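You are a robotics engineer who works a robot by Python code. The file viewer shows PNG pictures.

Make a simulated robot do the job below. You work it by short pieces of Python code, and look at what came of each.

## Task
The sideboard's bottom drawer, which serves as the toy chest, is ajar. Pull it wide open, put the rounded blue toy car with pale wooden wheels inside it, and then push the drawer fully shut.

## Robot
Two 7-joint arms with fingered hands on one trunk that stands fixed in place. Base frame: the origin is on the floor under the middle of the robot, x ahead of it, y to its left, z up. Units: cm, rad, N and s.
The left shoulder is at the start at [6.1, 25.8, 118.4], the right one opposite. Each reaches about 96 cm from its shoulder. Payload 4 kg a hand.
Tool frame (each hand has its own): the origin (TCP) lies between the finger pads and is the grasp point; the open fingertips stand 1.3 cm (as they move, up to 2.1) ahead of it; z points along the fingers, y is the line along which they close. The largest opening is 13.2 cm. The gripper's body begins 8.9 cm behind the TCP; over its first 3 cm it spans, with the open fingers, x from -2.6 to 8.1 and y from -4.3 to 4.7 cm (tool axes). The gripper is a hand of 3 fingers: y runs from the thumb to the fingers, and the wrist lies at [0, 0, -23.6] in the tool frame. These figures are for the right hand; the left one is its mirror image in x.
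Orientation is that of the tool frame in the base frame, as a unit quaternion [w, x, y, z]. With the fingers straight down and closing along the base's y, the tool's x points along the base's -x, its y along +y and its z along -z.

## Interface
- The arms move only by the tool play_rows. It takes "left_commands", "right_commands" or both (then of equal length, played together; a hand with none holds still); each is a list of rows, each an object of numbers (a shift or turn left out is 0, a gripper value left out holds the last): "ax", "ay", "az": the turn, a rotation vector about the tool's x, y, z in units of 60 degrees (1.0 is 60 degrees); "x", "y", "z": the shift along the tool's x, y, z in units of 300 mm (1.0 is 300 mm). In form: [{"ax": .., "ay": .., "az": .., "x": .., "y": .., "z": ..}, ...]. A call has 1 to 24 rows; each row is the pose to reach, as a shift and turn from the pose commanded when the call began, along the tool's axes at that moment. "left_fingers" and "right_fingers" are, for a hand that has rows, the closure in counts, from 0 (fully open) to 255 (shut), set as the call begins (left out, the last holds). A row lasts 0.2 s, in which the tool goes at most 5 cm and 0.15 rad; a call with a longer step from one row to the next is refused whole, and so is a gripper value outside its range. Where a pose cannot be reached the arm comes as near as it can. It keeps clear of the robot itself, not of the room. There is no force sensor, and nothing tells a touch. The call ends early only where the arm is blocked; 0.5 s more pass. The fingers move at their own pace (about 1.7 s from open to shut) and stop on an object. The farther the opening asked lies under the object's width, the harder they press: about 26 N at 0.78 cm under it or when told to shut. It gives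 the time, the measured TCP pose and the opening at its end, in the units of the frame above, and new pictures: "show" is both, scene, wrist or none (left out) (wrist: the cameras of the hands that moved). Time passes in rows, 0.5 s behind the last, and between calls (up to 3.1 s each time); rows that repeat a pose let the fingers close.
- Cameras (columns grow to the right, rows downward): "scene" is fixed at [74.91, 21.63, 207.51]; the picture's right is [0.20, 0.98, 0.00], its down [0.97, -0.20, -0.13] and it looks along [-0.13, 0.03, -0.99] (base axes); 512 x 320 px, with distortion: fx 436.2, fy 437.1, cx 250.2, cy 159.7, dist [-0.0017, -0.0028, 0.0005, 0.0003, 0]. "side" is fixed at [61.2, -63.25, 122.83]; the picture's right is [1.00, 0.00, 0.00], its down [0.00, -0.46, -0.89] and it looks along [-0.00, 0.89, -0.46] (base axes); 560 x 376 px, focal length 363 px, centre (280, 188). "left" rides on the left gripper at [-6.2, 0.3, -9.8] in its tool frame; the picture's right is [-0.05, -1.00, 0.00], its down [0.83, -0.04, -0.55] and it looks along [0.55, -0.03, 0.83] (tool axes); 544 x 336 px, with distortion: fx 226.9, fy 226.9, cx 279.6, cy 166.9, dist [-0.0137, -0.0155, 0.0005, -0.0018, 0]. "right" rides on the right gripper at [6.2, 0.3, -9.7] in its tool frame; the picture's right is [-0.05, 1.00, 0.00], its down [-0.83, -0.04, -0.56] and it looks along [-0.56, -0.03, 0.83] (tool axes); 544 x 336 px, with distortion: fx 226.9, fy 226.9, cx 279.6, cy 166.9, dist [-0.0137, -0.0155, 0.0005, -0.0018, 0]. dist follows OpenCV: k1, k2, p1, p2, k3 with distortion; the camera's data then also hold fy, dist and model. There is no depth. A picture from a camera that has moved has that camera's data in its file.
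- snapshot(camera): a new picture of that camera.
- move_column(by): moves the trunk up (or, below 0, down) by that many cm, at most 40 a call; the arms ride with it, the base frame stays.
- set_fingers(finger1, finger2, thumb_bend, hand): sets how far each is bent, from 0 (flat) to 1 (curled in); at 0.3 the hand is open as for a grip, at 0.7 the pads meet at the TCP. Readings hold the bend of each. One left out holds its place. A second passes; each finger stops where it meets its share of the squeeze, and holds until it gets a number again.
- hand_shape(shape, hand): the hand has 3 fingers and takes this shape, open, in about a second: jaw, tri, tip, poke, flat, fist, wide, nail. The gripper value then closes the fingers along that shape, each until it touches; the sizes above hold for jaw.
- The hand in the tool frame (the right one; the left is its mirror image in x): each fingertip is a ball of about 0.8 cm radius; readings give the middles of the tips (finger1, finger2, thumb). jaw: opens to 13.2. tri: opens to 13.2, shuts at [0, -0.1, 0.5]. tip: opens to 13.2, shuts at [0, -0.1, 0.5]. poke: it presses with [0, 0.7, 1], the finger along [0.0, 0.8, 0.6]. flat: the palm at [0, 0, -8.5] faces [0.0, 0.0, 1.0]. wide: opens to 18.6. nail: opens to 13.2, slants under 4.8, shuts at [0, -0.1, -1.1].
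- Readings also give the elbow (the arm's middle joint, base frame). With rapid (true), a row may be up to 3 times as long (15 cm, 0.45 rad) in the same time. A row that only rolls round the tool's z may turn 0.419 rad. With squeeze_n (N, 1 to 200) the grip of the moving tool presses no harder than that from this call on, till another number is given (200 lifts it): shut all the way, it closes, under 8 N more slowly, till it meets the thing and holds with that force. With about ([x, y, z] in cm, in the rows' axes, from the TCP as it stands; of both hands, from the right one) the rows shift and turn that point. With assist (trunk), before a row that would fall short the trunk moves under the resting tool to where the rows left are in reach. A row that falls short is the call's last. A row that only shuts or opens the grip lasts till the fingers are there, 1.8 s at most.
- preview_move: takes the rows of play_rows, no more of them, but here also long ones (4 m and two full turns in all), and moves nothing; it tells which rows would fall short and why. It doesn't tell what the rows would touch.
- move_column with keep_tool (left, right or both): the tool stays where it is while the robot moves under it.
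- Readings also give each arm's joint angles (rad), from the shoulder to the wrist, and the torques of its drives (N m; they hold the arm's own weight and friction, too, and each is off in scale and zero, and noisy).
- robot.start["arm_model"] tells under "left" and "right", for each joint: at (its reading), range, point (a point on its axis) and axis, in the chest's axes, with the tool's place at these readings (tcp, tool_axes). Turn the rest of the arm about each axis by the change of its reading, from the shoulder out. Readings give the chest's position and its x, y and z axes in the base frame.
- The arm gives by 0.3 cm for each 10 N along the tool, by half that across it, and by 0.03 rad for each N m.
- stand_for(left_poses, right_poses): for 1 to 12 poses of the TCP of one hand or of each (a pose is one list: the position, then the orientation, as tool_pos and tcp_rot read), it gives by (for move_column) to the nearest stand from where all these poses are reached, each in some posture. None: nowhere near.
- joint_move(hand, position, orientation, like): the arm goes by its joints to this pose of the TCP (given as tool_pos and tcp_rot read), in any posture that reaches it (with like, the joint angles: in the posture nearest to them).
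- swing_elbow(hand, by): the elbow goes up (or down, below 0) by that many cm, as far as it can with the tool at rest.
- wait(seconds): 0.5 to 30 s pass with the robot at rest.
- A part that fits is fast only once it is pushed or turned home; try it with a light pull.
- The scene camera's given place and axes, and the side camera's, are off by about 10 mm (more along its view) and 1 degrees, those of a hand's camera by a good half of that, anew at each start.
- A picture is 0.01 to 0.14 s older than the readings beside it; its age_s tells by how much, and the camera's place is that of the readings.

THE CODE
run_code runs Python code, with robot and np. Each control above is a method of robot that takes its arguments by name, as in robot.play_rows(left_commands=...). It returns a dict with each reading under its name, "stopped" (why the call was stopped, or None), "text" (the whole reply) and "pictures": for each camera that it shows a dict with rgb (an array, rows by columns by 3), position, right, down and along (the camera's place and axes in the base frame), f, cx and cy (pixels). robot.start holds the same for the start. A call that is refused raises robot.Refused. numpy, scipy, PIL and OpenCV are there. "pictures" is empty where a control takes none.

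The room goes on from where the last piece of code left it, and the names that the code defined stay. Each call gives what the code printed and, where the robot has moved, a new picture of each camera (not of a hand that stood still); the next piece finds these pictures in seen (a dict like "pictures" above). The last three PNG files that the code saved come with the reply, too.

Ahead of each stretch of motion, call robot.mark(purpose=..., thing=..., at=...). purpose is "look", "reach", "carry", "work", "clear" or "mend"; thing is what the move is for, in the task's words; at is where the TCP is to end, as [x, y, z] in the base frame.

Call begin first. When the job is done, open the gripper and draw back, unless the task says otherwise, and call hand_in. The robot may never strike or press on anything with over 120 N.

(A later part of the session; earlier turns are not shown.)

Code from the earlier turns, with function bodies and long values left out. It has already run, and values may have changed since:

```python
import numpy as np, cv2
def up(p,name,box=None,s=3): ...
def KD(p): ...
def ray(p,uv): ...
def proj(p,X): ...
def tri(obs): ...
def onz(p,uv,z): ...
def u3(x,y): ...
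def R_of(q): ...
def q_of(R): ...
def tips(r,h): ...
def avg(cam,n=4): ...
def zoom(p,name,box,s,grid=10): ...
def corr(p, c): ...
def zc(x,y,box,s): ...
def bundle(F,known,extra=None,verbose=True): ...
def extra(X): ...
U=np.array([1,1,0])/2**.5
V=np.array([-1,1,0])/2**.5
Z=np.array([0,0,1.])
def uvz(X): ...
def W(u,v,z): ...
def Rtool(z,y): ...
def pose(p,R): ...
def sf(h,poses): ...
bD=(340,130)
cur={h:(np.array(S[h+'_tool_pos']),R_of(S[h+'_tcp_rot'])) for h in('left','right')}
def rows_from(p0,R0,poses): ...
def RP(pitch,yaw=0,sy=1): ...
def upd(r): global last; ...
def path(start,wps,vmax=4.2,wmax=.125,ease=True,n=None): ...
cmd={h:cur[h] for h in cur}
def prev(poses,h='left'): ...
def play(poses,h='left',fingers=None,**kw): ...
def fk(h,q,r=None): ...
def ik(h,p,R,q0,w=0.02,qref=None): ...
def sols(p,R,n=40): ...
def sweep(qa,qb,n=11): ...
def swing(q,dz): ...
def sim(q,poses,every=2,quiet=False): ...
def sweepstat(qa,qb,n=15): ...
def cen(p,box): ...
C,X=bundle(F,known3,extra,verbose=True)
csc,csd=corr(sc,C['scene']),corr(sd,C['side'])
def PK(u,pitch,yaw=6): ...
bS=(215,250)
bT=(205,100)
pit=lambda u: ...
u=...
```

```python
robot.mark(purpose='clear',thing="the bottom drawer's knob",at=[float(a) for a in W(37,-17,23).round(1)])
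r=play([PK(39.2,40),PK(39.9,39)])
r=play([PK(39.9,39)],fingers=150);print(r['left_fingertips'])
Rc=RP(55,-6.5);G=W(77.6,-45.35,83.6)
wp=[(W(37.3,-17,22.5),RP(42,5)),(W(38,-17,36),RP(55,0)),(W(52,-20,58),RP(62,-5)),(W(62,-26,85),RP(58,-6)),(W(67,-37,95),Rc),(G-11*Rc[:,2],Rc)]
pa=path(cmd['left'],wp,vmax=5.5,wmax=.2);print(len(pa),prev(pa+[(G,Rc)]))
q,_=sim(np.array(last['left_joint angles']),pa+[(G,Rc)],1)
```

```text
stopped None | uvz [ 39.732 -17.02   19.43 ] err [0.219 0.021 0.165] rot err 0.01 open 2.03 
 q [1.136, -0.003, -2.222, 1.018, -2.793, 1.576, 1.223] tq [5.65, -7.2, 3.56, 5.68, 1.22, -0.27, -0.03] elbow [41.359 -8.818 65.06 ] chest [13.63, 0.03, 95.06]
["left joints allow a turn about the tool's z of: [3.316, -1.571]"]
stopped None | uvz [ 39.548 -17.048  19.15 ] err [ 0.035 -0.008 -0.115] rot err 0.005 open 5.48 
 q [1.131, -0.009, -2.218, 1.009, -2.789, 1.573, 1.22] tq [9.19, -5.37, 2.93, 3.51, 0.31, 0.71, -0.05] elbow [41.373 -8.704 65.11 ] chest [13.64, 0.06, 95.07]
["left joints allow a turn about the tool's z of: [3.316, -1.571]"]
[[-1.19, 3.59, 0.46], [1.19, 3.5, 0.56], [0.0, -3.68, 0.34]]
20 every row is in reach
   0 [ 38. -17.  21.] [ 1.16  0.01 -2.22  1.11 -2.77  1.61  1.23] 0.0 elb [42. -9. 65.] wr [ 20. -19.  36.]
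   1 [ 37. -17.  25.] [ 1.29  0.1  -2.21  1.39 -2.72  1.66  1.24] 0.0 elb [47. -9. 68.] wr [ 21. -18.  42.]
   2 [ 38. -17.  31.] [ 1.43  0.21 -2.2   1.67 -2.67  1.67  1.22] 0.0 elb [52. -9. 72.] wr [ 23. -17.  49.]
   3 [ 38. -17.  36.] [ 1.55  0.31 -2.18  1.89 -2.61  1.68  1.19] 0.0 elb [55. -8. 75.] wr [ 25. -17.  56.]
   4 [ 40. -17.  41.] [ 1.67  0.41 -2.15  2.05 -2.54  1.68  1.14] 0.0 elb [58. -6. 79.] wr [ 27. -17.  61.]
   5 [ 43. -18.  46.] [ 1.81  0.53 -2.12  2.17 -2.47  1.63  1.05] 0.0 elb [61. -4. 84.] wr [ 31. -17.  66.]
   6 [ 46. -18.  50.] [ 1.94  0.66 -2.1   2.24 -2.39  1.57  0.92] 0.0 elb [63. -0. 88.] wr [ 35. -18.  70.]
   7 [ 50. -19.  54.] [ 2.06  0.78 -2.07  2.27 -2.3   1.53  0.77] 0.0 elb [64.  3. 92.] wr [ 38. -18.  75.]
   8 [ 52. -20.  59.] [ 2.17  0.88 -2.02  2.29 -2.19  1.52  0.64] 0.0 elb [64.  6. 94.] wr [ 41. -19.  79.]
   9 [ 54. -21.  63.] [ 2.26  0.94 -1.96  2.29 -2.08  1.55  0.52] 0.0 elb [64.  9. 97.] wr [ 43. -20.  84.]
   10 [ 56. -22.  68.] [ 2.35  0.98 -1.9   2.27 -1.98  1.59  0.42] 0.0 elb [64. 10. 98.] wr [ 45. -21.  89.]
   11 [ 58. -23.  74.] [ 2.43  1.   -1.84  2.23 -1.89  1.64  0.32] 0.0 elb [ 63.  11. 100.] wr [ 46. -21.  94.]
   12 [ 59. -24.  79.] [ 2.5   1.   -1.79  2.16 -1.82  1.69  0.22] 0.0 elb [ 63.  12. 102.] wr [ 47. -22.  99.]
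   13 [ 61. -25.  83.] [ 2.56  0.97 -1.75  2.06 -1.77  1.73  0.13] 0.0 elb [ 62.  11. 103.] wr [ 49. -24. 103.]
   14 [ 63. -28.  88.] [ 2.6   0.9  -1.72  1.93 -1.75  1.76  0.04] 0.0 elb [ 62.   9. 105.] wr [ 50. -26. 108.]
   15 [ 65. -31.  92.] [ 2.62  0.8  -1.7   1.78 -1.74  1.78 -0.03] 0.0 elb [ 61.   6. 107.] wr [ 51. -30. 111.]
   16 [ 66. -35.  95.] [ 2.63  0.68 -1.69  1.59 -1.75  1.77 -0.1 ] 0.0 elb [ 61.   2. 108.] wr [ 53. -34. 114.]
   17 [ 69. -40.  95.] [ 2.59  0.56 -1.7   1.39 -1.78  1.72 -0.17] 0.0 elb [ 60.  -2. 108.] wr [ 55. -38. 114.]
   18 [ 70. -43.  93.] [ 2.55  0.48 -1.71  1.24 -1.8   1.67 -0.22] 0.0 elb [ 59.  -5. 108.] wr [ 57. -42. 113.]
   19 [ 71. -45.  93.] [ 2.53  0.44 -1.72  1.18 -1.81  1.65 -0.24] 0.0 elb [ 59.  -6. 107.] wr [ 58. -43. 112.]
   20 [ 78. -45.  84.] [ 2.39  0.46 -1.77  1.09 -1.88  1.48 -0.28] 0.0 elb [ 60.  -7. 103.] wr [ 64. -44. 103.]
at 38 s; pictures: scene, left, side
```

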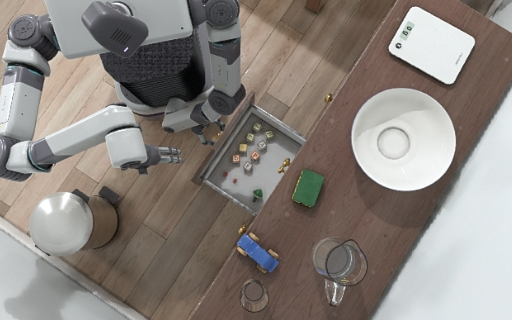

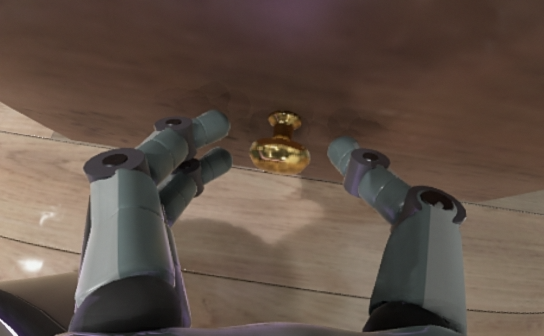

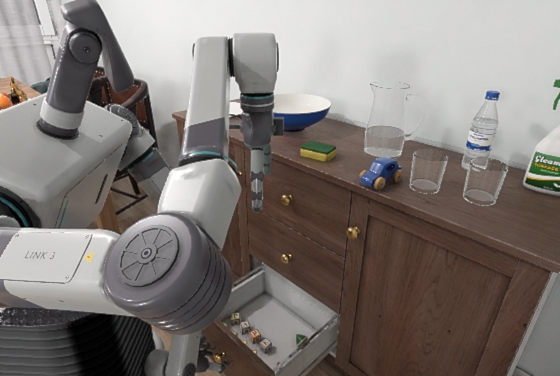

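```python
Rc=RP(60,-6.5);G=W(77.6,-45.35,83.6)
wp=[(W(37.3,-17,22.5),RP(42,5)),(W(38,-17,36),RP(55,0)),(W(52,-19,58),RP(64,-5)),(W(63,-24,84),RP(64,-6)),(W(70,-35,94),RP(62,-6.5)),(G-11*Rc[:,2],Rc)]
pa=path(cmd['left'],wp,vmax=4.7,wmax=.13);t=prev(pa);print(len(pa),t)
assert len(pa)<=24 and t.startswith('every')
robot.mark(purpose='reach',thing="the rounded blue toy car",at=[float(a) for a in G.round(1)])
r=play(pa,fingers=120)
```

```text
23 every row is in reach
stopped None | uvz [ 71.877 -44.668  93.23 ] err [-0.258  0.059  0.104] rot err 0.006 open 6.92 
 q [2.58, 0.421, -1.785, 1.096, -1.676, 1.635, -0.304] tq [21.83, -0.69, 7.48, -3.88, 0.26, -0.26, 0.03] elbow [ 57.863  -5.819 108.32 ] chest [13.86, 0.05, 95.05]
["left joints allow a turn about the tool's z of: [2.618, -3.316]"]
at 43 s; pictures: scene, left, side
```

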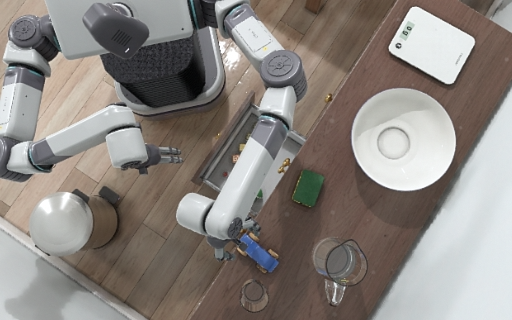

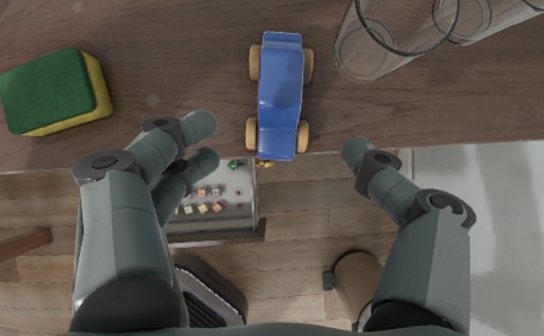

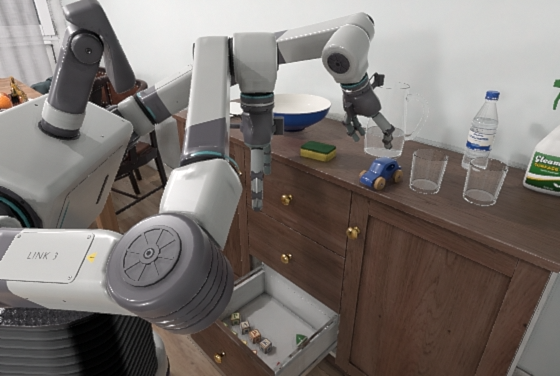

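```python
l7=avg('left',2);cl7=corr(l7,C['left'])
zoom(l7,'a.png',(225,15,345,175),7)
bH=(225,15)
print(proj(cl7,[W(73.7,-42.1,82),W(73.5,-47.5,82),W(81.2,-43,82),W(80.8,-48.4,82),G]))
# window corners on the car's right flank, from the side camera
n=Rc[:,1];p0=G-2.0*n
for a in[(507,440),(560,378),(603,388),(590,425),(550,445),(520,545)]:
    o,dd=ray(csd,zc(*a,bD,11));print(a,uvz(o+dd*((p0-o)@n)/(dd@n)))
```

```text
[[250.361 136.361]
 [302.293 134.835]
 [253.526  61.937]
 [306.456  62.92 ]
 [279.468  92.201]]
(507, 440) [ 76.095 -47.191  84.541]
(560, 378) [ 77.807 -47.386  85.631]
(603, 388) [ 79.586 -47.589  84.885]
(590, 425) [ 79.294 -47.556  84.013]
(550, 445) [ 77.812 -47.387  83.92 ]
(520, 545) [ 77.215 -47.319  81.497]
at 43 s; pictures: a.png
```

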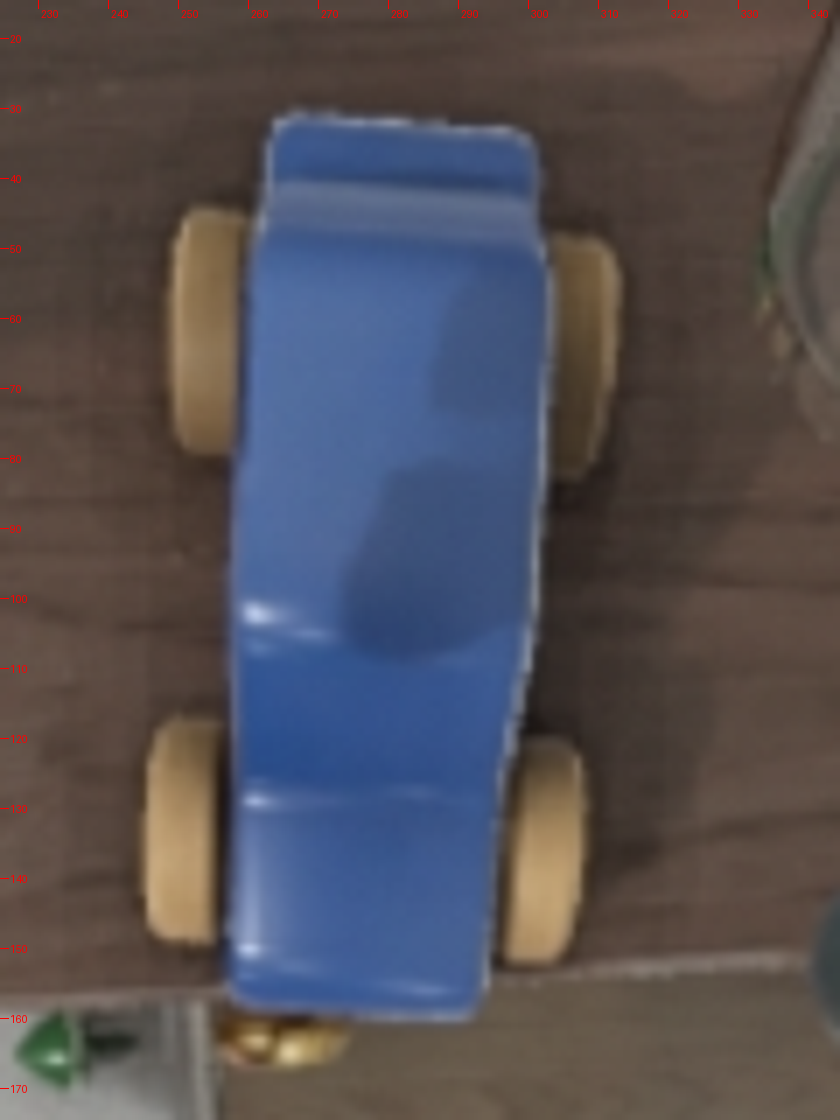

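```python
wh=np.array([onz(cl7,zc(*a,bH,7),81.8) for a in[(183,831),(543,851),(207,332),(582,356)]]);print(uvz(wh))
cc=wh.mean(0);ax=(wh[2]+wh[3]-wh[0]-wh[1]);yawc=np.degrees(np.arctan2(ax@V,ax@U));print(uvz(cc),yawc)
assert np.linalg.norm(uvz(cc)[:2]-[77.4,-45.3])<.8 and abs(yawc+6.5)<3
Rc=RP(60,yawc);midc=cc+0.2*ax/np.linalg.norm(ax);midc[2]=83.1
G=midc-0.47*Rc[:,2]+0.15*U;print(uvz(G))
robot.mark(purpose='reach',thing="the rounded blue toy car",at=[float(a) for a in G.round(1)])
pa=path(cmd['left'],[(G,Rc)],vmax=2.4);print(len(pa),prev(pa))
r=play(pa);print(uvz(tips(r,'left')))
```

```text
[[ 74.031 -42.143  81.8  ]
 [ 73.377 -47.502  81.8  ]
 [ 81.268 -43.052  81.8  ]
 [ 80.613 -48.549  81.8  ]]
[ 77.322 -45.311  81.8  ] -7.693937468610354
[ 77.437 -45.307  83.507]
7 every row is in reach
stopped None | uvz [ 77.322 -45.205  83.52 ] err [-0.115  0.101  0.013] rot err 0.003 open 6.92 
 q [2.431, 0.459, -1.826, 1.063, -1.745, 1.47, -0.337] tq [22.91, -2.06, 8.02, -3.48, 0.43, -0.1, -0.06] elbow [ 59.793  -6.053 103.92 ] chest [13.89, 0.06, 95.05]
["left joints allow a turn about the tool's z of: [2.618, -3.316]"]
[[ 79.085 -41.182  83.736]
 [ 77.049 -40.8    82.518]
 [ 76.917 -49.63   83.142]]
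at 45 s; pictures: scene, left, side
```

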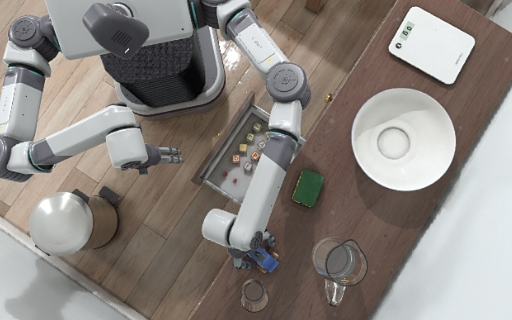

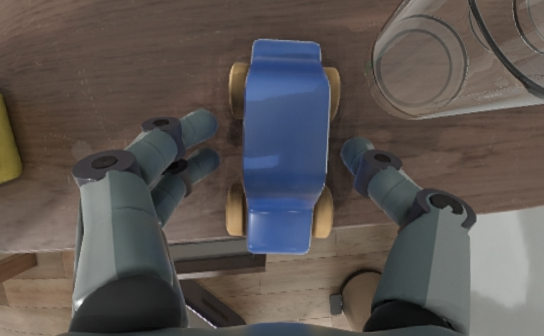

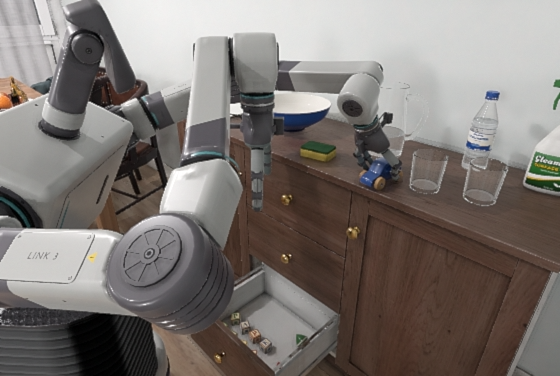

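```python
r=play([(G,Rc)],fingers=255);print(r['left_fingertips'],uvz(tips(r,'left')))
Pl=W(67.2,-11,10.9+3.55);Rp=RP(60,0)
wp=[(G+Z*4-U*1,Rc),(W(70,-42,90),Rc),(W(60,-27,84),RP(62,-4)),(W(57,-15,62),RP(62,0)),(W(60,-11.5,38),Rp),(W(63,-11,26),Rp)]
pa=path(cmd['left'],wp,vmax=5.5,wmax=.2);print(len(pa),prev(pa+[(Pl+Z*4,Rp),(Pl,Rp)]))
q,_=sim(np.array(last['left_joint angles']),pa+[(Pl,Rp)],1)
```

```text
stopped None | uvz [ 77.266 -45.12   83.45 ] err [-0.172  0.186 -0.057] rot err 0.003 open 3.26 
 q [2.433, 0.459, -1.824, 1.065, -1.745, 1.471, -0.335] tq [23.38, -1.56, 8.01, -3.43, 0.37, -0.12, 0.0] elbow [ 59.793  -6.053 103.92 ] chest [13.9, 0.06, 95.04]
["left joints allow a turn about the tool's z of: [2.618, -3.316]"]
[[-1.14, 2.49, 0.51], [1.24, 2.43, 0.53], [0.03, -2.57, 0.38]] [[ 78.824 -42.815  83.583]
 [ 76.783 -42.603  82.375]
 [ 77.091 -47.689  83.101]]
19 every row is in reach
   0 [ 77. -45.  86.] [ 2.45  0.44 -1.81  1.03 -1.73  1.49 -0.36] 0.0 elb [ 60.  -7. 104.] wr [ 65. -44. 106.]
   1 [ 74. -45.  89.] [ 2.51  0.46 -1.8   1.11 -1.71  1.56 -0.32] 0.0 elb [ 60.  -6. 106.] wr [ 62. -43. 109.]
   2 [ 70. -42.  90.] [ 2.56  0.54 -1.79  1.32 -1.69  1.62 -0.2 ] 0.0 elb [ 60.  -3. 107.] wr [ 58. -40. 110.]
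   3 [ 66. -38.  89.] [ 2.6   0.64 -1.79  1.54 -1.68  1.66 -0.09] 0.0 elb [ 61.   1. 107.] wr [ 55. -36. 110.]
   4 [ 63. -33.  88.] [ 2.62  0.74 -1.79  1.73 -1.66  1.69  0.02] 0.0 elb [ 62.   4. 107.] wr [ 52. -32. 108.]
   5 [ 61. -29.  85.] [ 2.62  0.84 -1.8   1.91 -1.66  1.71  0.12] 0.0 elb [ 62.   7. 106.] wr [ 50. -28. 106.]
   6 [ 59. -25.  82.] [ 2.62  0.94 -1.82  2.07 -1.68  1.7   0.22] 0.0 elb [ 62.  10. 104.] wr [ 48. -24. 103.]
   7 [ 58. -22.  78.] [ 2.58  1.01 -1.87  2.2  -1.74  1.68  0.3 ] 0.0 elb [ 62.  12. 103.] wr [ 47. -21.  99.]
   8 [ 57. -19.  73.] [ 2.53  1.08 -1.93  2.3  -1.84  1.64  0.38] 0.0 elb [ 63.  14. 101.] wr [ 46. -19.  94.]
   9 [ 57. -17.  69.] [ 2.46  1.12 -2.01  2.36 -1.96  1.6   0.44] 0.0 elb [63. 15. 99.] wr [ 46. -17.  89.]
   10 [ 57. -15.  63.] [ 2.38  1.15 -2.09  2.38 -2.1   1.53  0.49] 0.0 elb [63. 16. 97.] wr [ 46. -15.  84.]
   11 [ 58. -14.  58.] [ 2.28  1.13 -2.16  2.34 -2.24  1.45  0.54] 0.0 elb [63. 15. 95.] wr [ 46. -14.  79.]
   12 [ 58. -14.  53.] [ 2.17  1.09 -2.21  2.27 -2.37  1.38  0.6 ] 0.0 elb [63. 14. 93.] wr [ 47. -14.  74.]
   13 [ 59. -13.  48.] [ 2.06  1.03 -2.25  2.18 -2.48  1.31  0.67] 0.0 elb [64. 12. 91.] wr [ 47. -13.  68.]
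   14 [ 59. -12.  42.] [ 1.95  0.96 -2.26  2.06 -2.57  1.24  0.74] 0.0 elb [64. 10. 89.] wr [ 48. -12.  63.]
   15 [ 60. -11.  37.] [ 1.83  0.89 -2.27  1.92 -2.64  1.17  0.8 ] 0.0 elb [63.  8. 86.] wr [ 48. -11.  57.]
   16 [ 61. -11.  32.] [ 1.72  0.82 -2.26  1.76 -2.68  1.08  0.83] 0.0 elb [63.  6. 83.] wr [ 50. -11.  52.]
   17 [ 62. -11.  28.] [ 1.65  0.75 -2.25  1.61 -2.69  1.    0.85] 0.0 elb [62.  5. 81.] wr [ 51. -11.  48.]
   18 [ 63. -11.  26.] [ 1.61  0.72 -2.25  1.54 -2.7   0.97  0.85] 0.0 elb [61.  4. 79.] wr [ 51. -11.  46.]
   19 [ 67. -11.  14.] [ 1.34  0.48 -2.18  0.9  -2.64  0.65  0.78] 0.0 elb [55. -0. 71.] wr [ 55. -11.  35.]
at 47 s; pictures: scene, left, side
```

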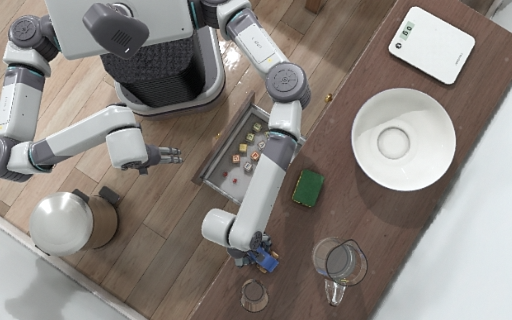

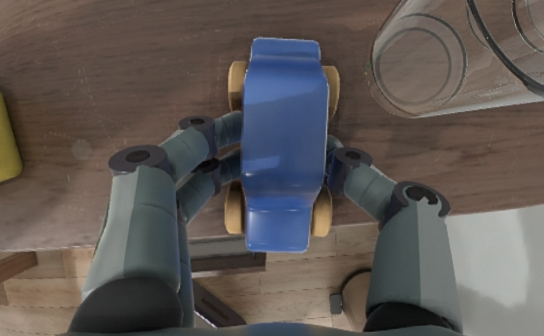

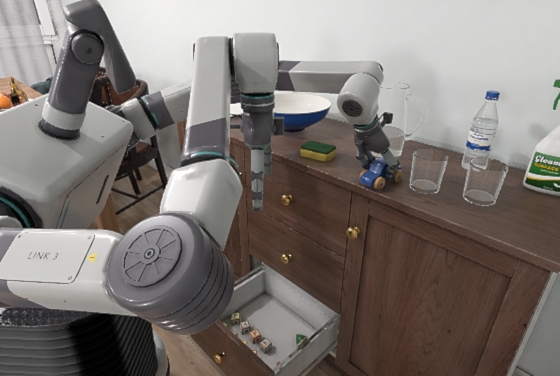

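```python
sdn=avg('side',3);zoom(sdn,'a.png',(215,250,355,376),9)
wp=[(G+Z*4-U*1,Rc),(W(70,-42.5,90),Rc),(W(60,-31,85),RP(62,-4)),(W(55,-23,62),RP(60,0)),(W(56,-20,39),Rp),(W(61.5,-14,24.5),Rp)]
pa=path(cmd['left'],wp,vmax=4.2,wmax=.13);print(len(pa),prev(pa))
q,_=sim(np.array(last['left_joint angles']),pa+[(Pl+Z*4,Rp),(Pl,Rp)],2)
```

```text
24 every row is in reach
   0 [ 77. -45.  85.] [ 2.44  0.45 -1.82  1.03 -1.73  1.48 -0.36] 0.0 elb [ 60.  -7. 104.] wr [ 65. -44. 106.]
   2 [ 72. -44.  90.] [ 2.53  0.48 -1.79  1.2  -1.7   1.59 -0.27] 0.0 elb [ 60.  -5. 107.] wr [ 60. -42. 110.]
   4 [ 66. -38.  89.] [ 2.59  0.62 -1.78  1.53 -1.67  1.66 -0.08] 0.0 elb [ 61.   0. 107.] wr [ 54. -37. 110.]
   6 [ 61. -32.  86.] [ 2.61  0.75 -1.79  1.81 -1.65  1.7   0.12] 0.0 elb [ 62.   4. 107.] wr [ 50. -31. 107.]
   8 [ 58. -28.  80.] [ 2.57  0.82 -1.84  2.03 -1.7   1.68  0.31] 0.0 elb [ 62.   6. 105.] wr [ 46. -27. 101.]
   10 [ 56. -25.  72.] [ 2.47  0.84 -1.93  2.16 -1.84  1.62  0.49] 0.0 elb [ 63.   6. 102.] wr [ 44. -25.  93.]
   12 [ 55. -23.  64.] [ 2.34  0.81 -2.03  2.2  -2.01  1.55  0.63] 0.0 elb [64.  5. 99.] wr [ 43. -23.  85.]
   14 [ 55. -22.  56.] [ 2.2   0.77 -2.12  2.14 -2.18  1.46  0.73] 0.0 elb [64.  3. 95.] wr [ 43. -22.  76.]
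   16 [ 55. -21.  48.] [ 2.04  0.7  -2.19  2.03 -2.33  1.37  0.8 ] 0.0 elb [64.  1. 91.] wr [ 43. -21.  68.]
   18 [ 56. -20.  39.] [ 1.88  0.64 -2.23  1.86 -2.45  1.27  0.86] 0.0 elb [63. -1. 86.] wr [ 44. -20.  60.]
   20 [ 58. -18.  32.] [ 1.75  0.61 -2.27  1.67 -2.55  1.13  0.89] 0.0 elb [62. -1. 82.] wr [ 46. -18.  52.]
   22 [ 61. -15.  26.] [ 1.63  0.59 -2.29  1.49 -2.62  0.99  0.9 ] 0.0 elb [60. -0. 79.] wr [ 49. -15.  46.]
   24 [ 67. -11.  18.] [ 1.48  0.55 -2.29  1.12 -2.63  0.73  0.85] 0.0 elb [58.  0. 75.] wr [ 55. -11.  39.]
   25 [ 67. -11.  14.] [ 1.37  0.45 -2.26  0.89 -2.61  0.64  0.83] 0.0 elb [55. -1. 71.] wr [ 55. -11.  35.]
at 47 s; pictures: scene, side, a.png
```

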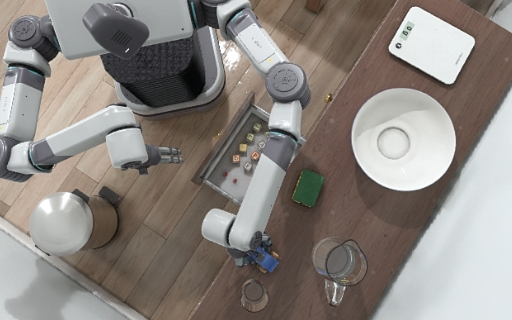

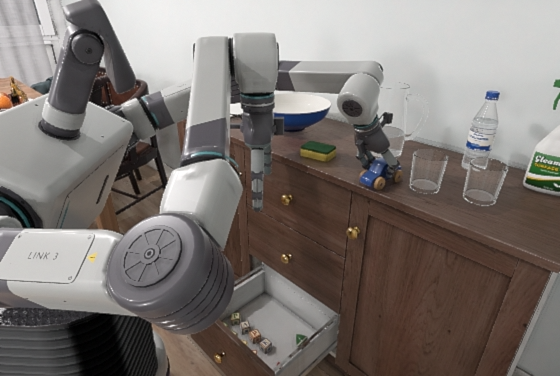

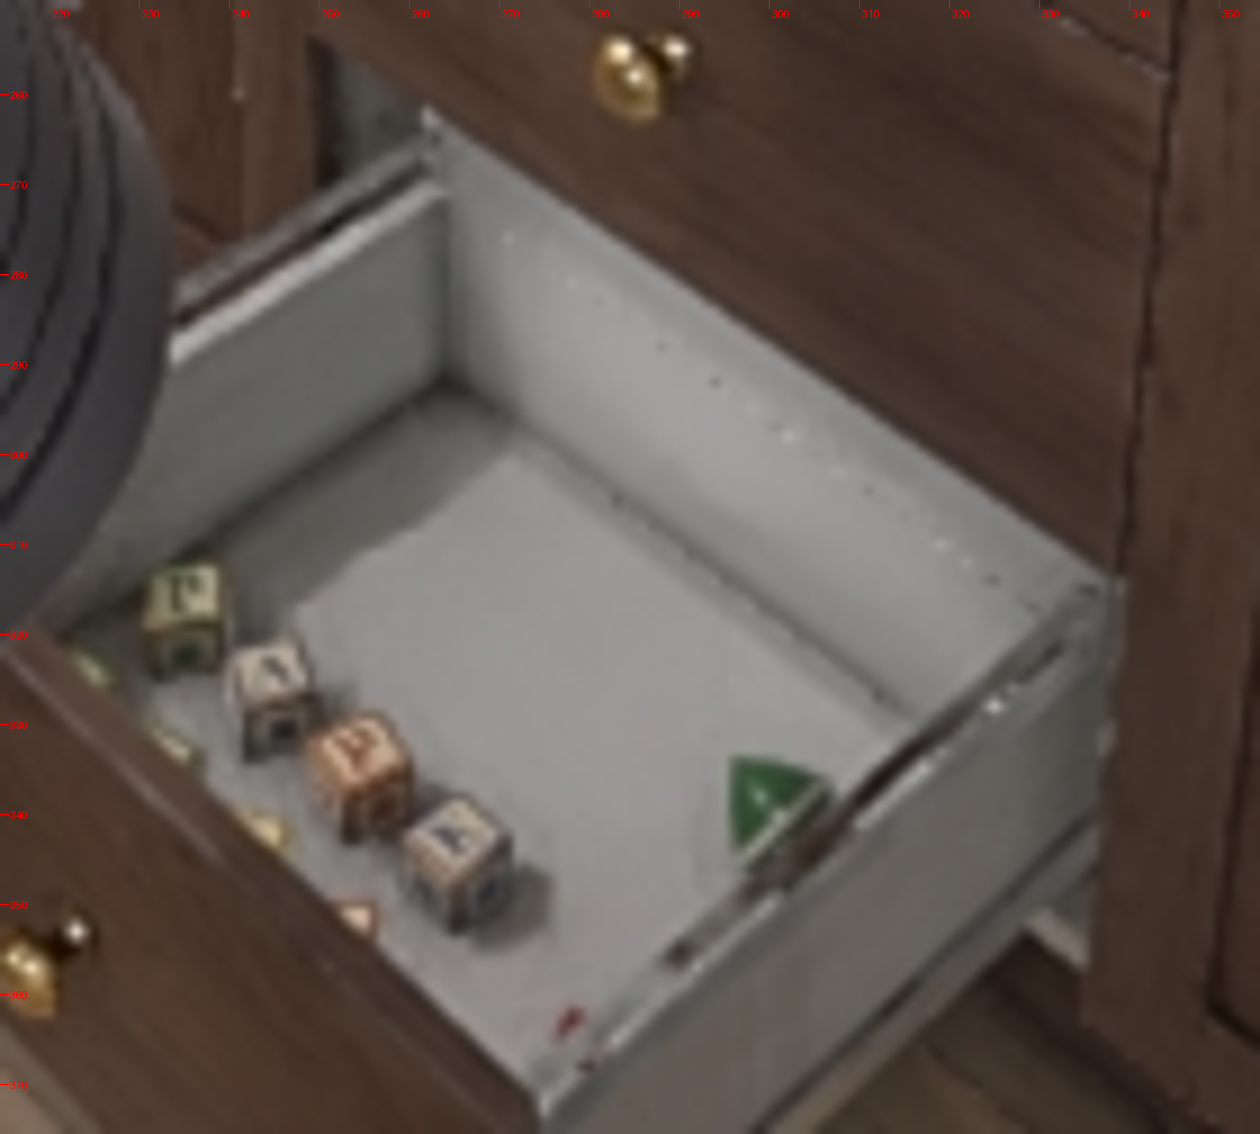

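```python
wp=[(G+Z*4-U*1,Rc),(W(70.5,-41.5,90),Rc),(W(61,-27,85),RP(62,-4)),(W(56,-20,62),RP(61,0)),(W(56,-19.5,39),Rp),(W(61.5,-14,24.5),Rp)]
pa=path(cmd['left'],wp,vmax=4.3,wmax=.13);t=prev(pa);print(len(pa),t)
assert len(pa)<=24 and t.startswith('every')
robot.mark(purpose='carry',thing="the rounded blue toy car, into the bottom drawer",at=[float(a) for a in W(67.4,-11,14.5).round(1)])
r=play(pa);print(r['left_fingertips'])
```

```text
24 every row is in reach
stopped None | uvz [ 61.525 -14.036  24.63 ] err [ 0.025 -0.036  0.13 ] rot err 0.005 open 3.25 
 q [1.604, 0.602, -2.271, 1.461, -2.642, 0.977, 0.894] tq [14.71, 1.84, 4.32, 1.42, 0.18, 0.42, 0.0] elbow [60.224  1.011 78.27 ] chest [13.68, -0.01, 95.11]
["left joints allow a turn about the tool's z of: [4.014, -2.443]"]
[[-1.14, 2.49, 0.51], [1.17, 2.28, 0.5], [0.03, -2.57, 0.38]]
at 53 s; pictures: scene, left, side
```

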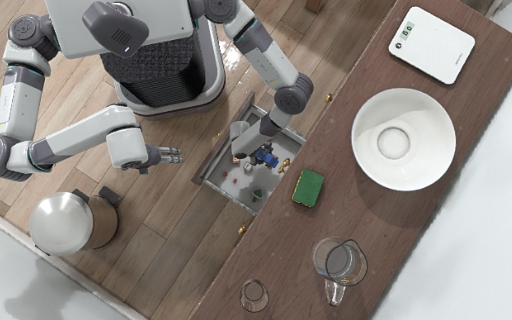

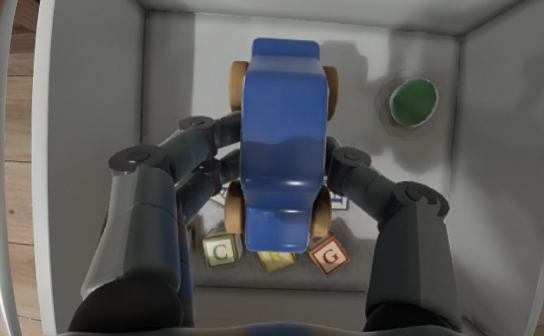

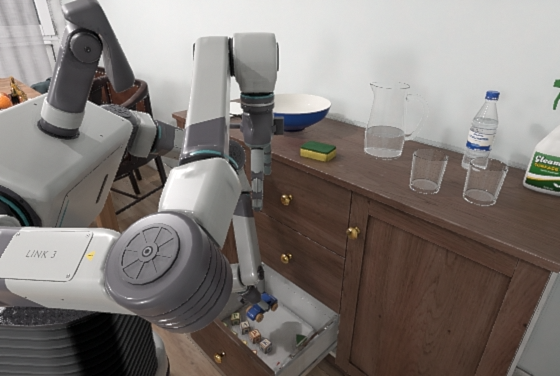

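```python
l8=avg('left',2);cl8=corr(l8,C['left']);up(l8,'a.png')
scn2=avg('scene',3);zoom(scn2,'b.png',(195,90,320,225),8)
x,e=tri([(cl8,(146,11)),(csd,zc(445,382,bS,9))]);print('backL',uvz(x),e)
x,e=tri([(cl8,(329,256)),(csd,zc(355,918,bS,9))]);print('G',uvz(x),e)
for z in(10.5,11,11.5):
    print(z,[uvz(onz(cl8,a,z)) for a in[(146,11),(462,37),(141,140),(450,190),(300,290)]])
print([uvz(onz(cl8,a,14.1)) for a in[(219,250),(329,256),(340,197)]])
```

```text
backL [76.457  1.506 10.077] [0.1 0.1]
G [ 51.214 -20.423  14.35 ] [0.473 0.473]
10.5 [array([76.316,  1.233, 10.5  ]), array([ 76.235, -35.574,  10.5  ]), array([61.87 ,  1.386, 10.5  ]), array([ 57.838, -35.65 ,  10.5  ]), array([ 44.644, -17.921,  10.5  ])]
11 [array([76.033,  0.951, 11.   ]), array([ 75.954, -35.161,  11.   ]), array([61.86 ,  1.101, 11.   ]), array([ 57.905, -35.235,  11.   ]), array([ 44.96 , -17.841,  11.   ])]
11.5 [array([75.75 ,  0.668, 11.5  ]), array([ 75.673, -34.747,  11.5  ]), array([61.851,  0.815, 11.5  ]), array([ 57.971, -34.82 ,  11.5  ]), array([ 45.276, -17.762,  11.5  ])]
[array([50.959, -8.718, 14.1  ]), array([ 50.75 , -20.167,  14.1  ]), array([ 57.052, -20.866,  14.1  ])]
at 53 s; pictures: a.png, b.png
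```

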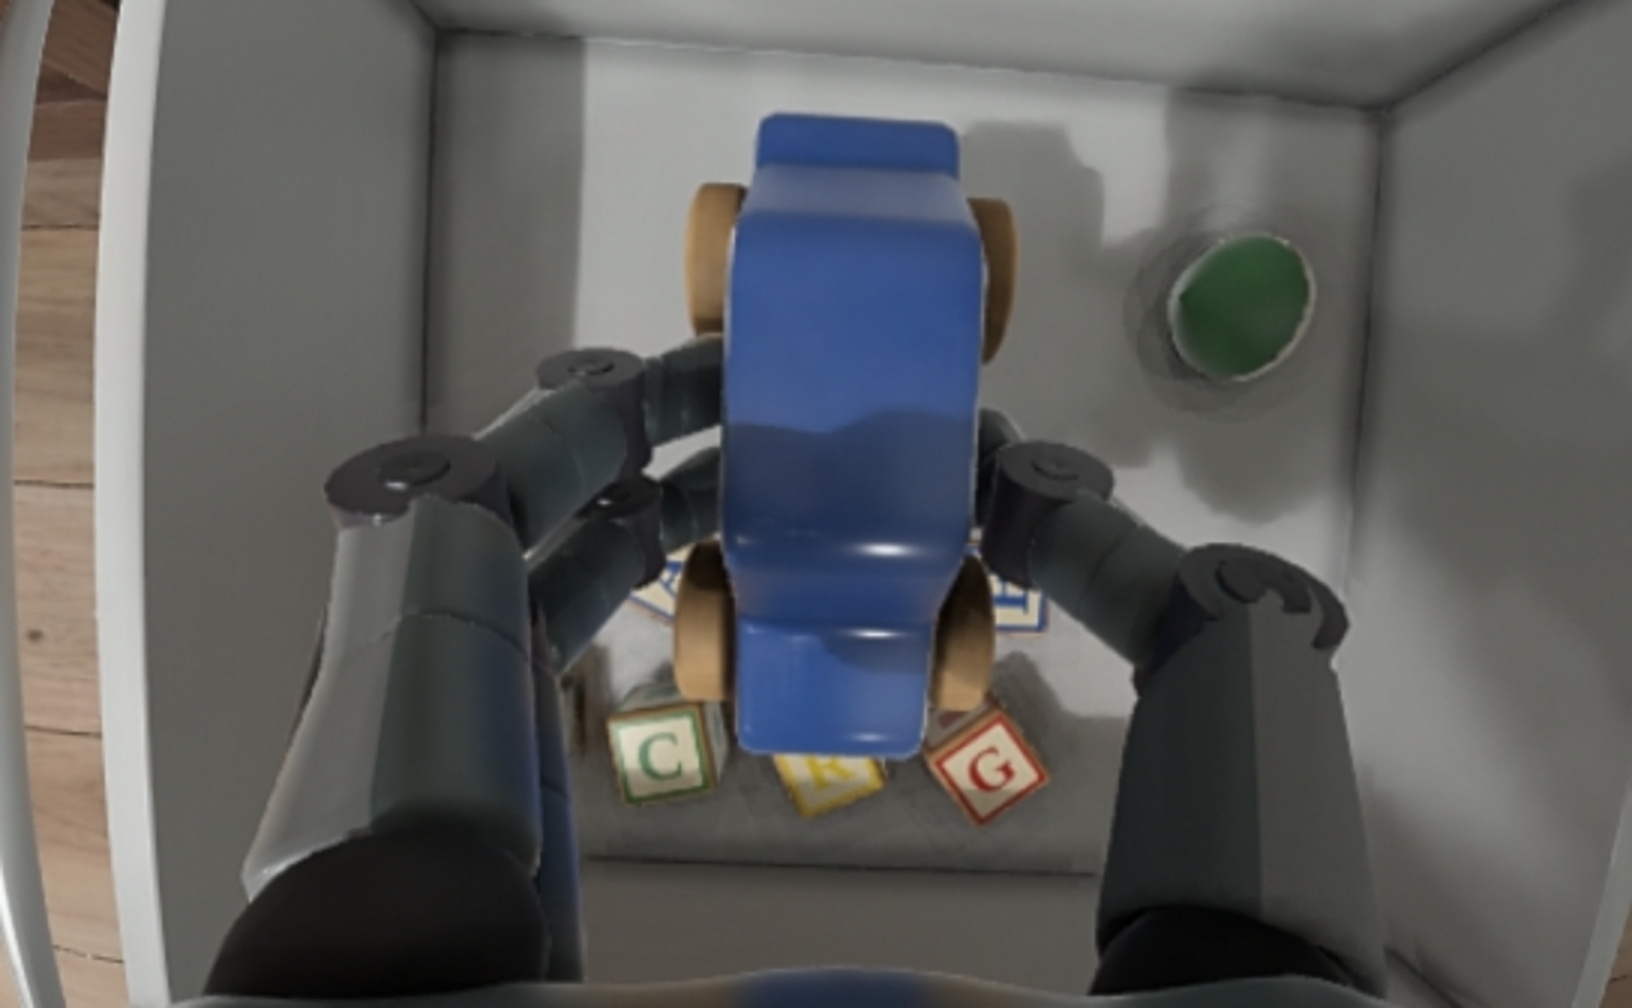

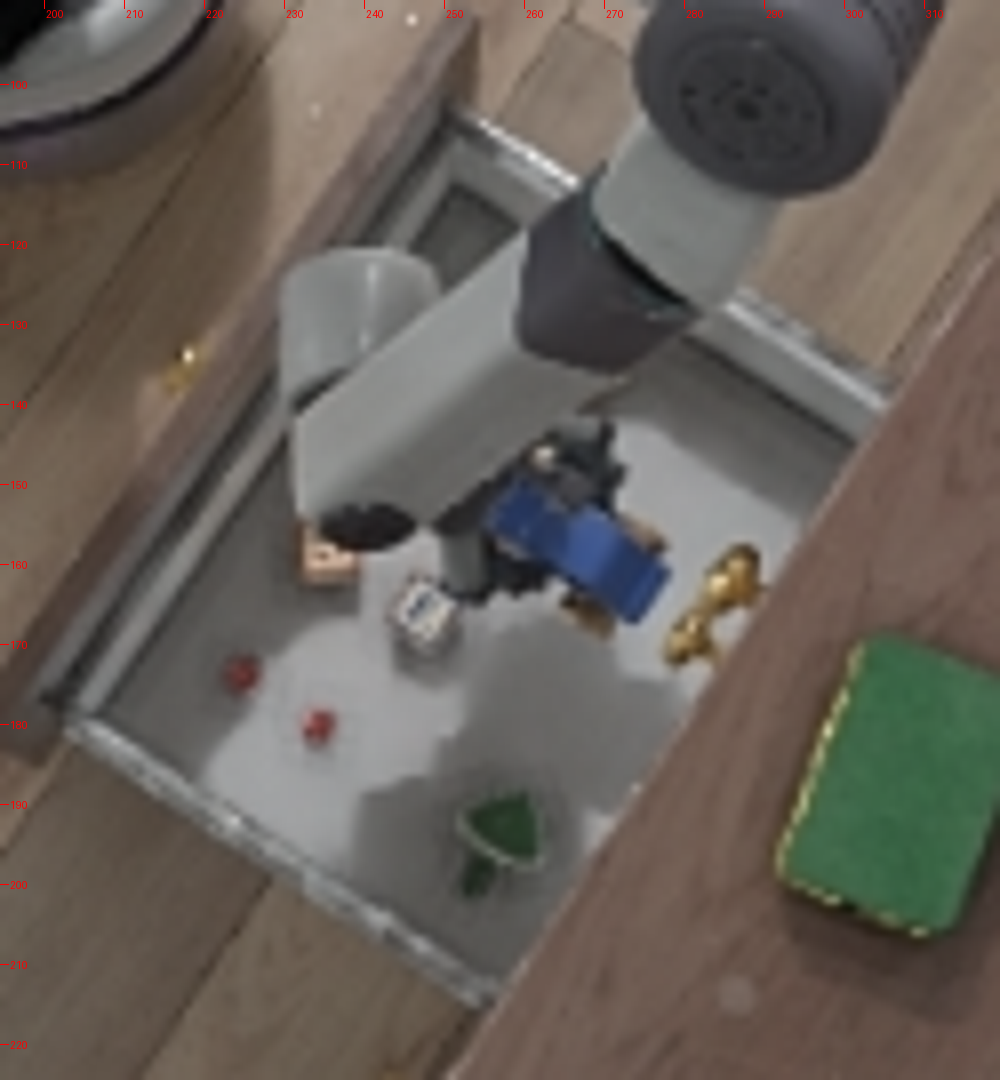

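```python
Pl=W(67.65,-11.5,14.05)
robot.mark(purpose='carry',thing="the rounded blue toy car, into the bottom drawer",at=[float(a) for a in Pl.round(1)])
pa=path(cmd['left'],[(W(67.0,-11.8,19),Rp),(Pl+Z*1.2,Rp)],vmax=2.2)+[(Pl+Z*.7,Rp),(Pl+Z*.3,Rp),(Pl,Rp)];print(len(pa),prev(pa))
r=play(pa);print(r['left_fingertips'])
```

```text
11 every row is in reach
stopped None | uvz [ 67.705 -11.533  14.13 ] err [ 0.055 -0.033  0.08 ] rot err 0.005 open 3.25 
 q [1.353, 0.442, -2.232, 0.862, -2.597, 0.632, 0.789] tq [15.23, 3.1, 2.22, -0.86, -0.04, 0.41, 0.07] elbow [54.829 -0.877 70.99 ] chest [13.67, -0.01, 95.14]
["left joints allow a turn about the tool's z of: [3.84, -2.618]"]
[[-1.14, 2.49, 0.51], [1.17, 2.28, 0.5], [0.03, -2.57, 0.38]]
at 56 s; pictures: scene, left, side
```

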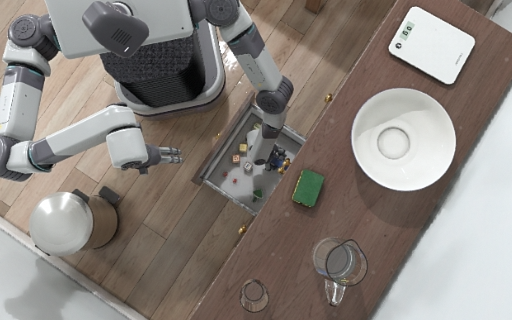

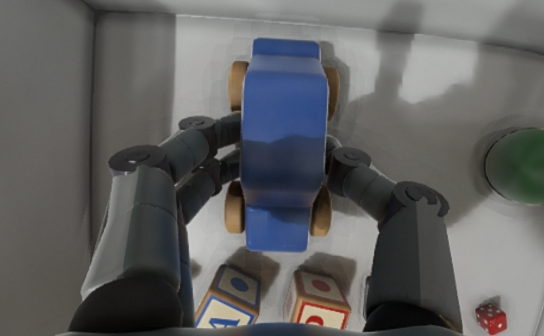

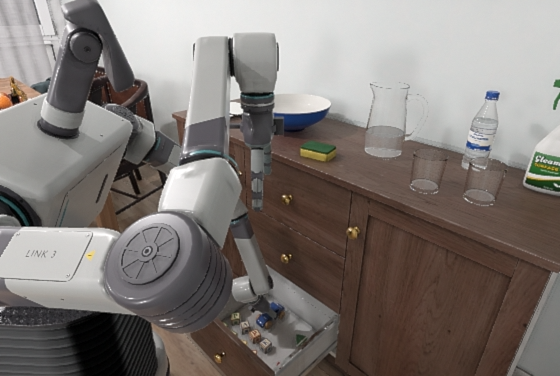

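```python
l9=avg('left',2);cl9=corr(l9,C['left']);up(l9,'a.png')
x,e=tri([(cl8,u3(438,31)),(cl9,(96,11))]);print('backL',uvz(x),e)
sdn=avg('side',3);zoom(sdn,'b.png',(225,285,315,365),12)
```

```text
backL [76.732  1.509 10.141] [0.088 0.088]
at 56 s; pictures: a.png, b.png
```

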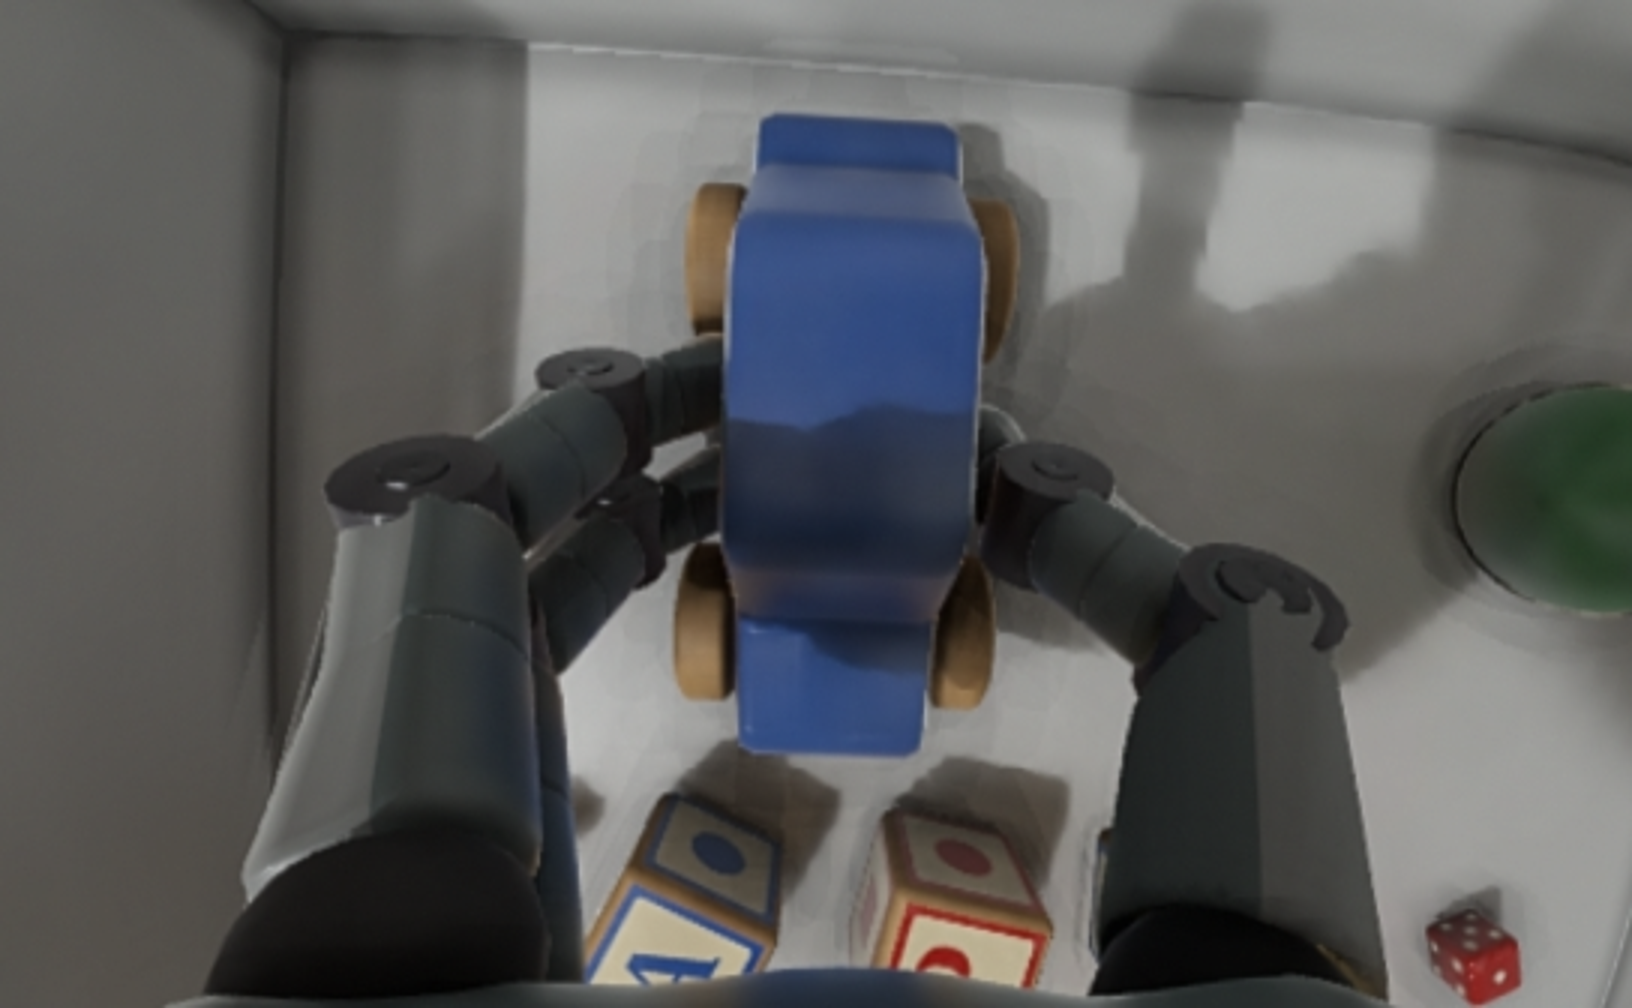

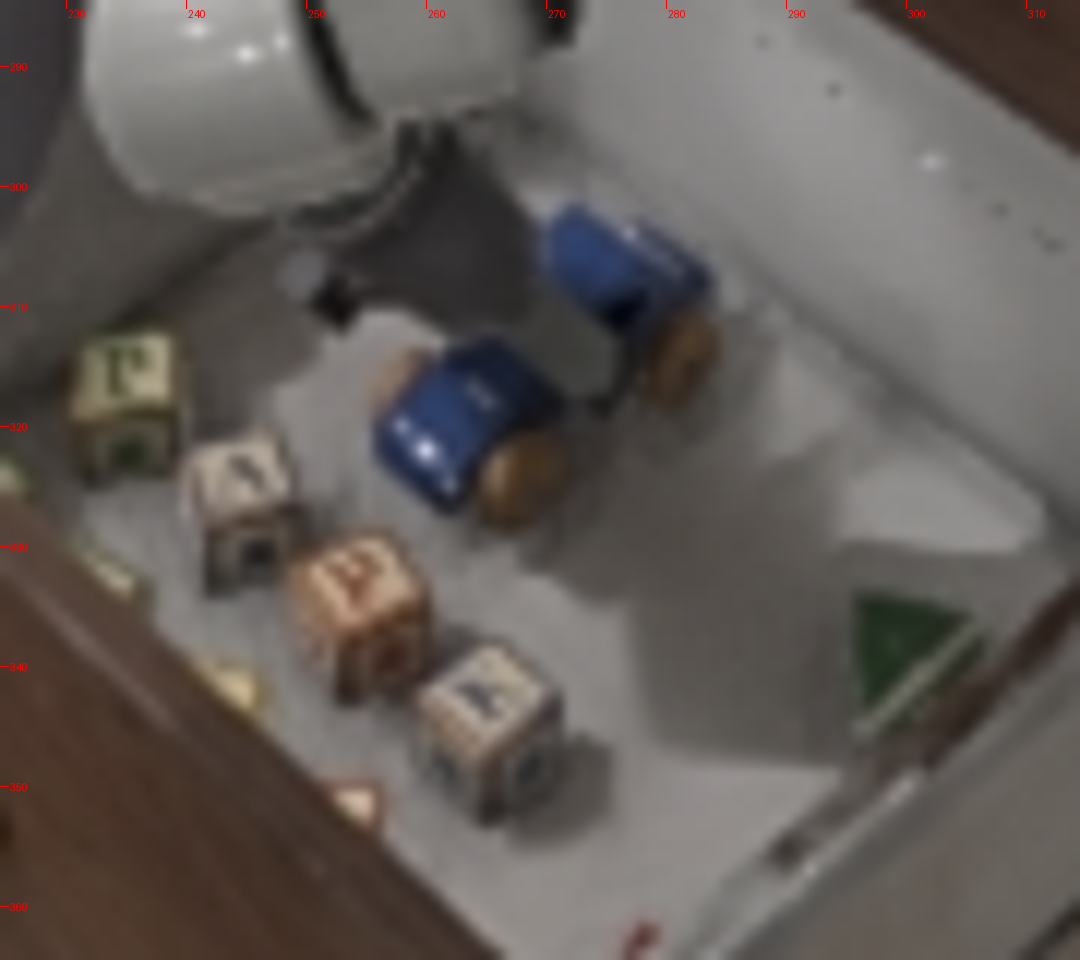

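```python
Pl=Pl-Z*.75
r=play([(Pl+Z*.45,Rp),(Pl+Z*.2,Rp),(Pl,Rp)]);print(r['left_fingertips'])
```

```text
stopped None | uvz [ 67.656 -11.625  13.83 ] err [ 0.006 -0.125  0.53 ] rot err 0.007 open 3.31 
 q [1.335, 0.424, -2.225, 0.822, -2.588, 0.62, 0.775] tq [11.19, 1.99, 1.74, -0.88, 0.21, -0.76, 0.01] elbow [54.136 -1.131 70.49 ] chest [13.5, 0.07, 95.23]
["left joints allow a turn about the tool's z of: [3.84, -2.618]"]
[[-1.14, 2.49, 0.51], [1.17, 2.28, 0.5], [0.03, -2.57, 0.38]]
at 57 s; pictures: scene, left, side
```

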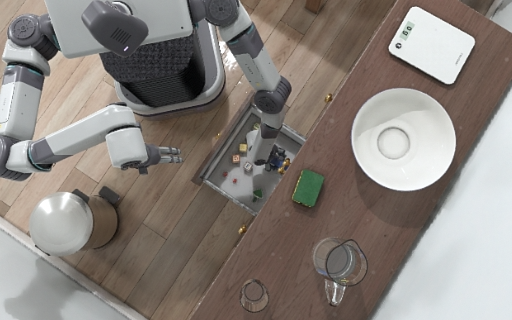

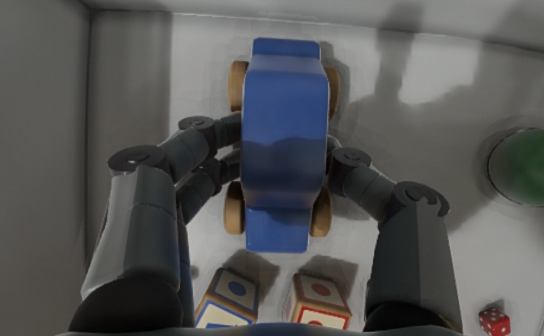

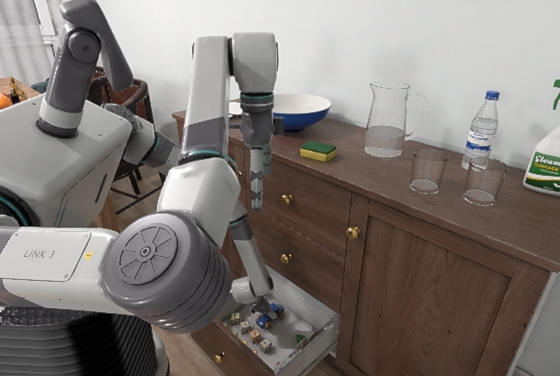

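```python
Pl=Pl+Z*.5
robot.mark(purpose='clear',thing="the rounded blue toy car",at=[float(a) for a in W(59,-13,28).round(1)])
r=play([(Pl,Rp)]*4,fingers=118)
assert r['left_opening']>6.3
pa=path(cmd['left'],[(Pl-6*Rp[:,2],Rp),(W(59,-13,28),RP(58,0))],vmax=3.2);print(len(pa),prev(pa))
r=play(pa)
```

```text
stopped None | uvz [ 67.698 -11.653  13.71 ] err [ 0.048 -0.153 -0.09 ] rot err 0.004 open 6.77 
 q [1.342, 0.435, -2.227, 0.843, -2.597, 0.625, 0.784] tq [14.51, 3.09, 2.16, -1.45, 0.08, 0.32, -0.04] elbow [54.384 -0.728 70.69 ] chest [13.75, 0.1, 95.1]
["left joints allow a turn about the tool's z of: [3.84, -2.618]"]
7 every row is in reach
stopped None | uvz [ 59.001 -12.982  27.96 ] err [ 0.001  0.018 -0.04 ] rot err 0.003 open 6.98 
 q [1.653, 0.646, -2.285, 1.644, -2.695, 1.121, 0.955] tq [13.9, 1.12, 4.56, 2.55, 0.38, 0.5, -0.05] elbow [61.037  1.612 79.87 ] chest [13.72, 0.06, 94.95]
["left joints allow a turn about the tool's z of: [4.189, -2.269]"]
at 60 s; pictures: scene, left, side
```

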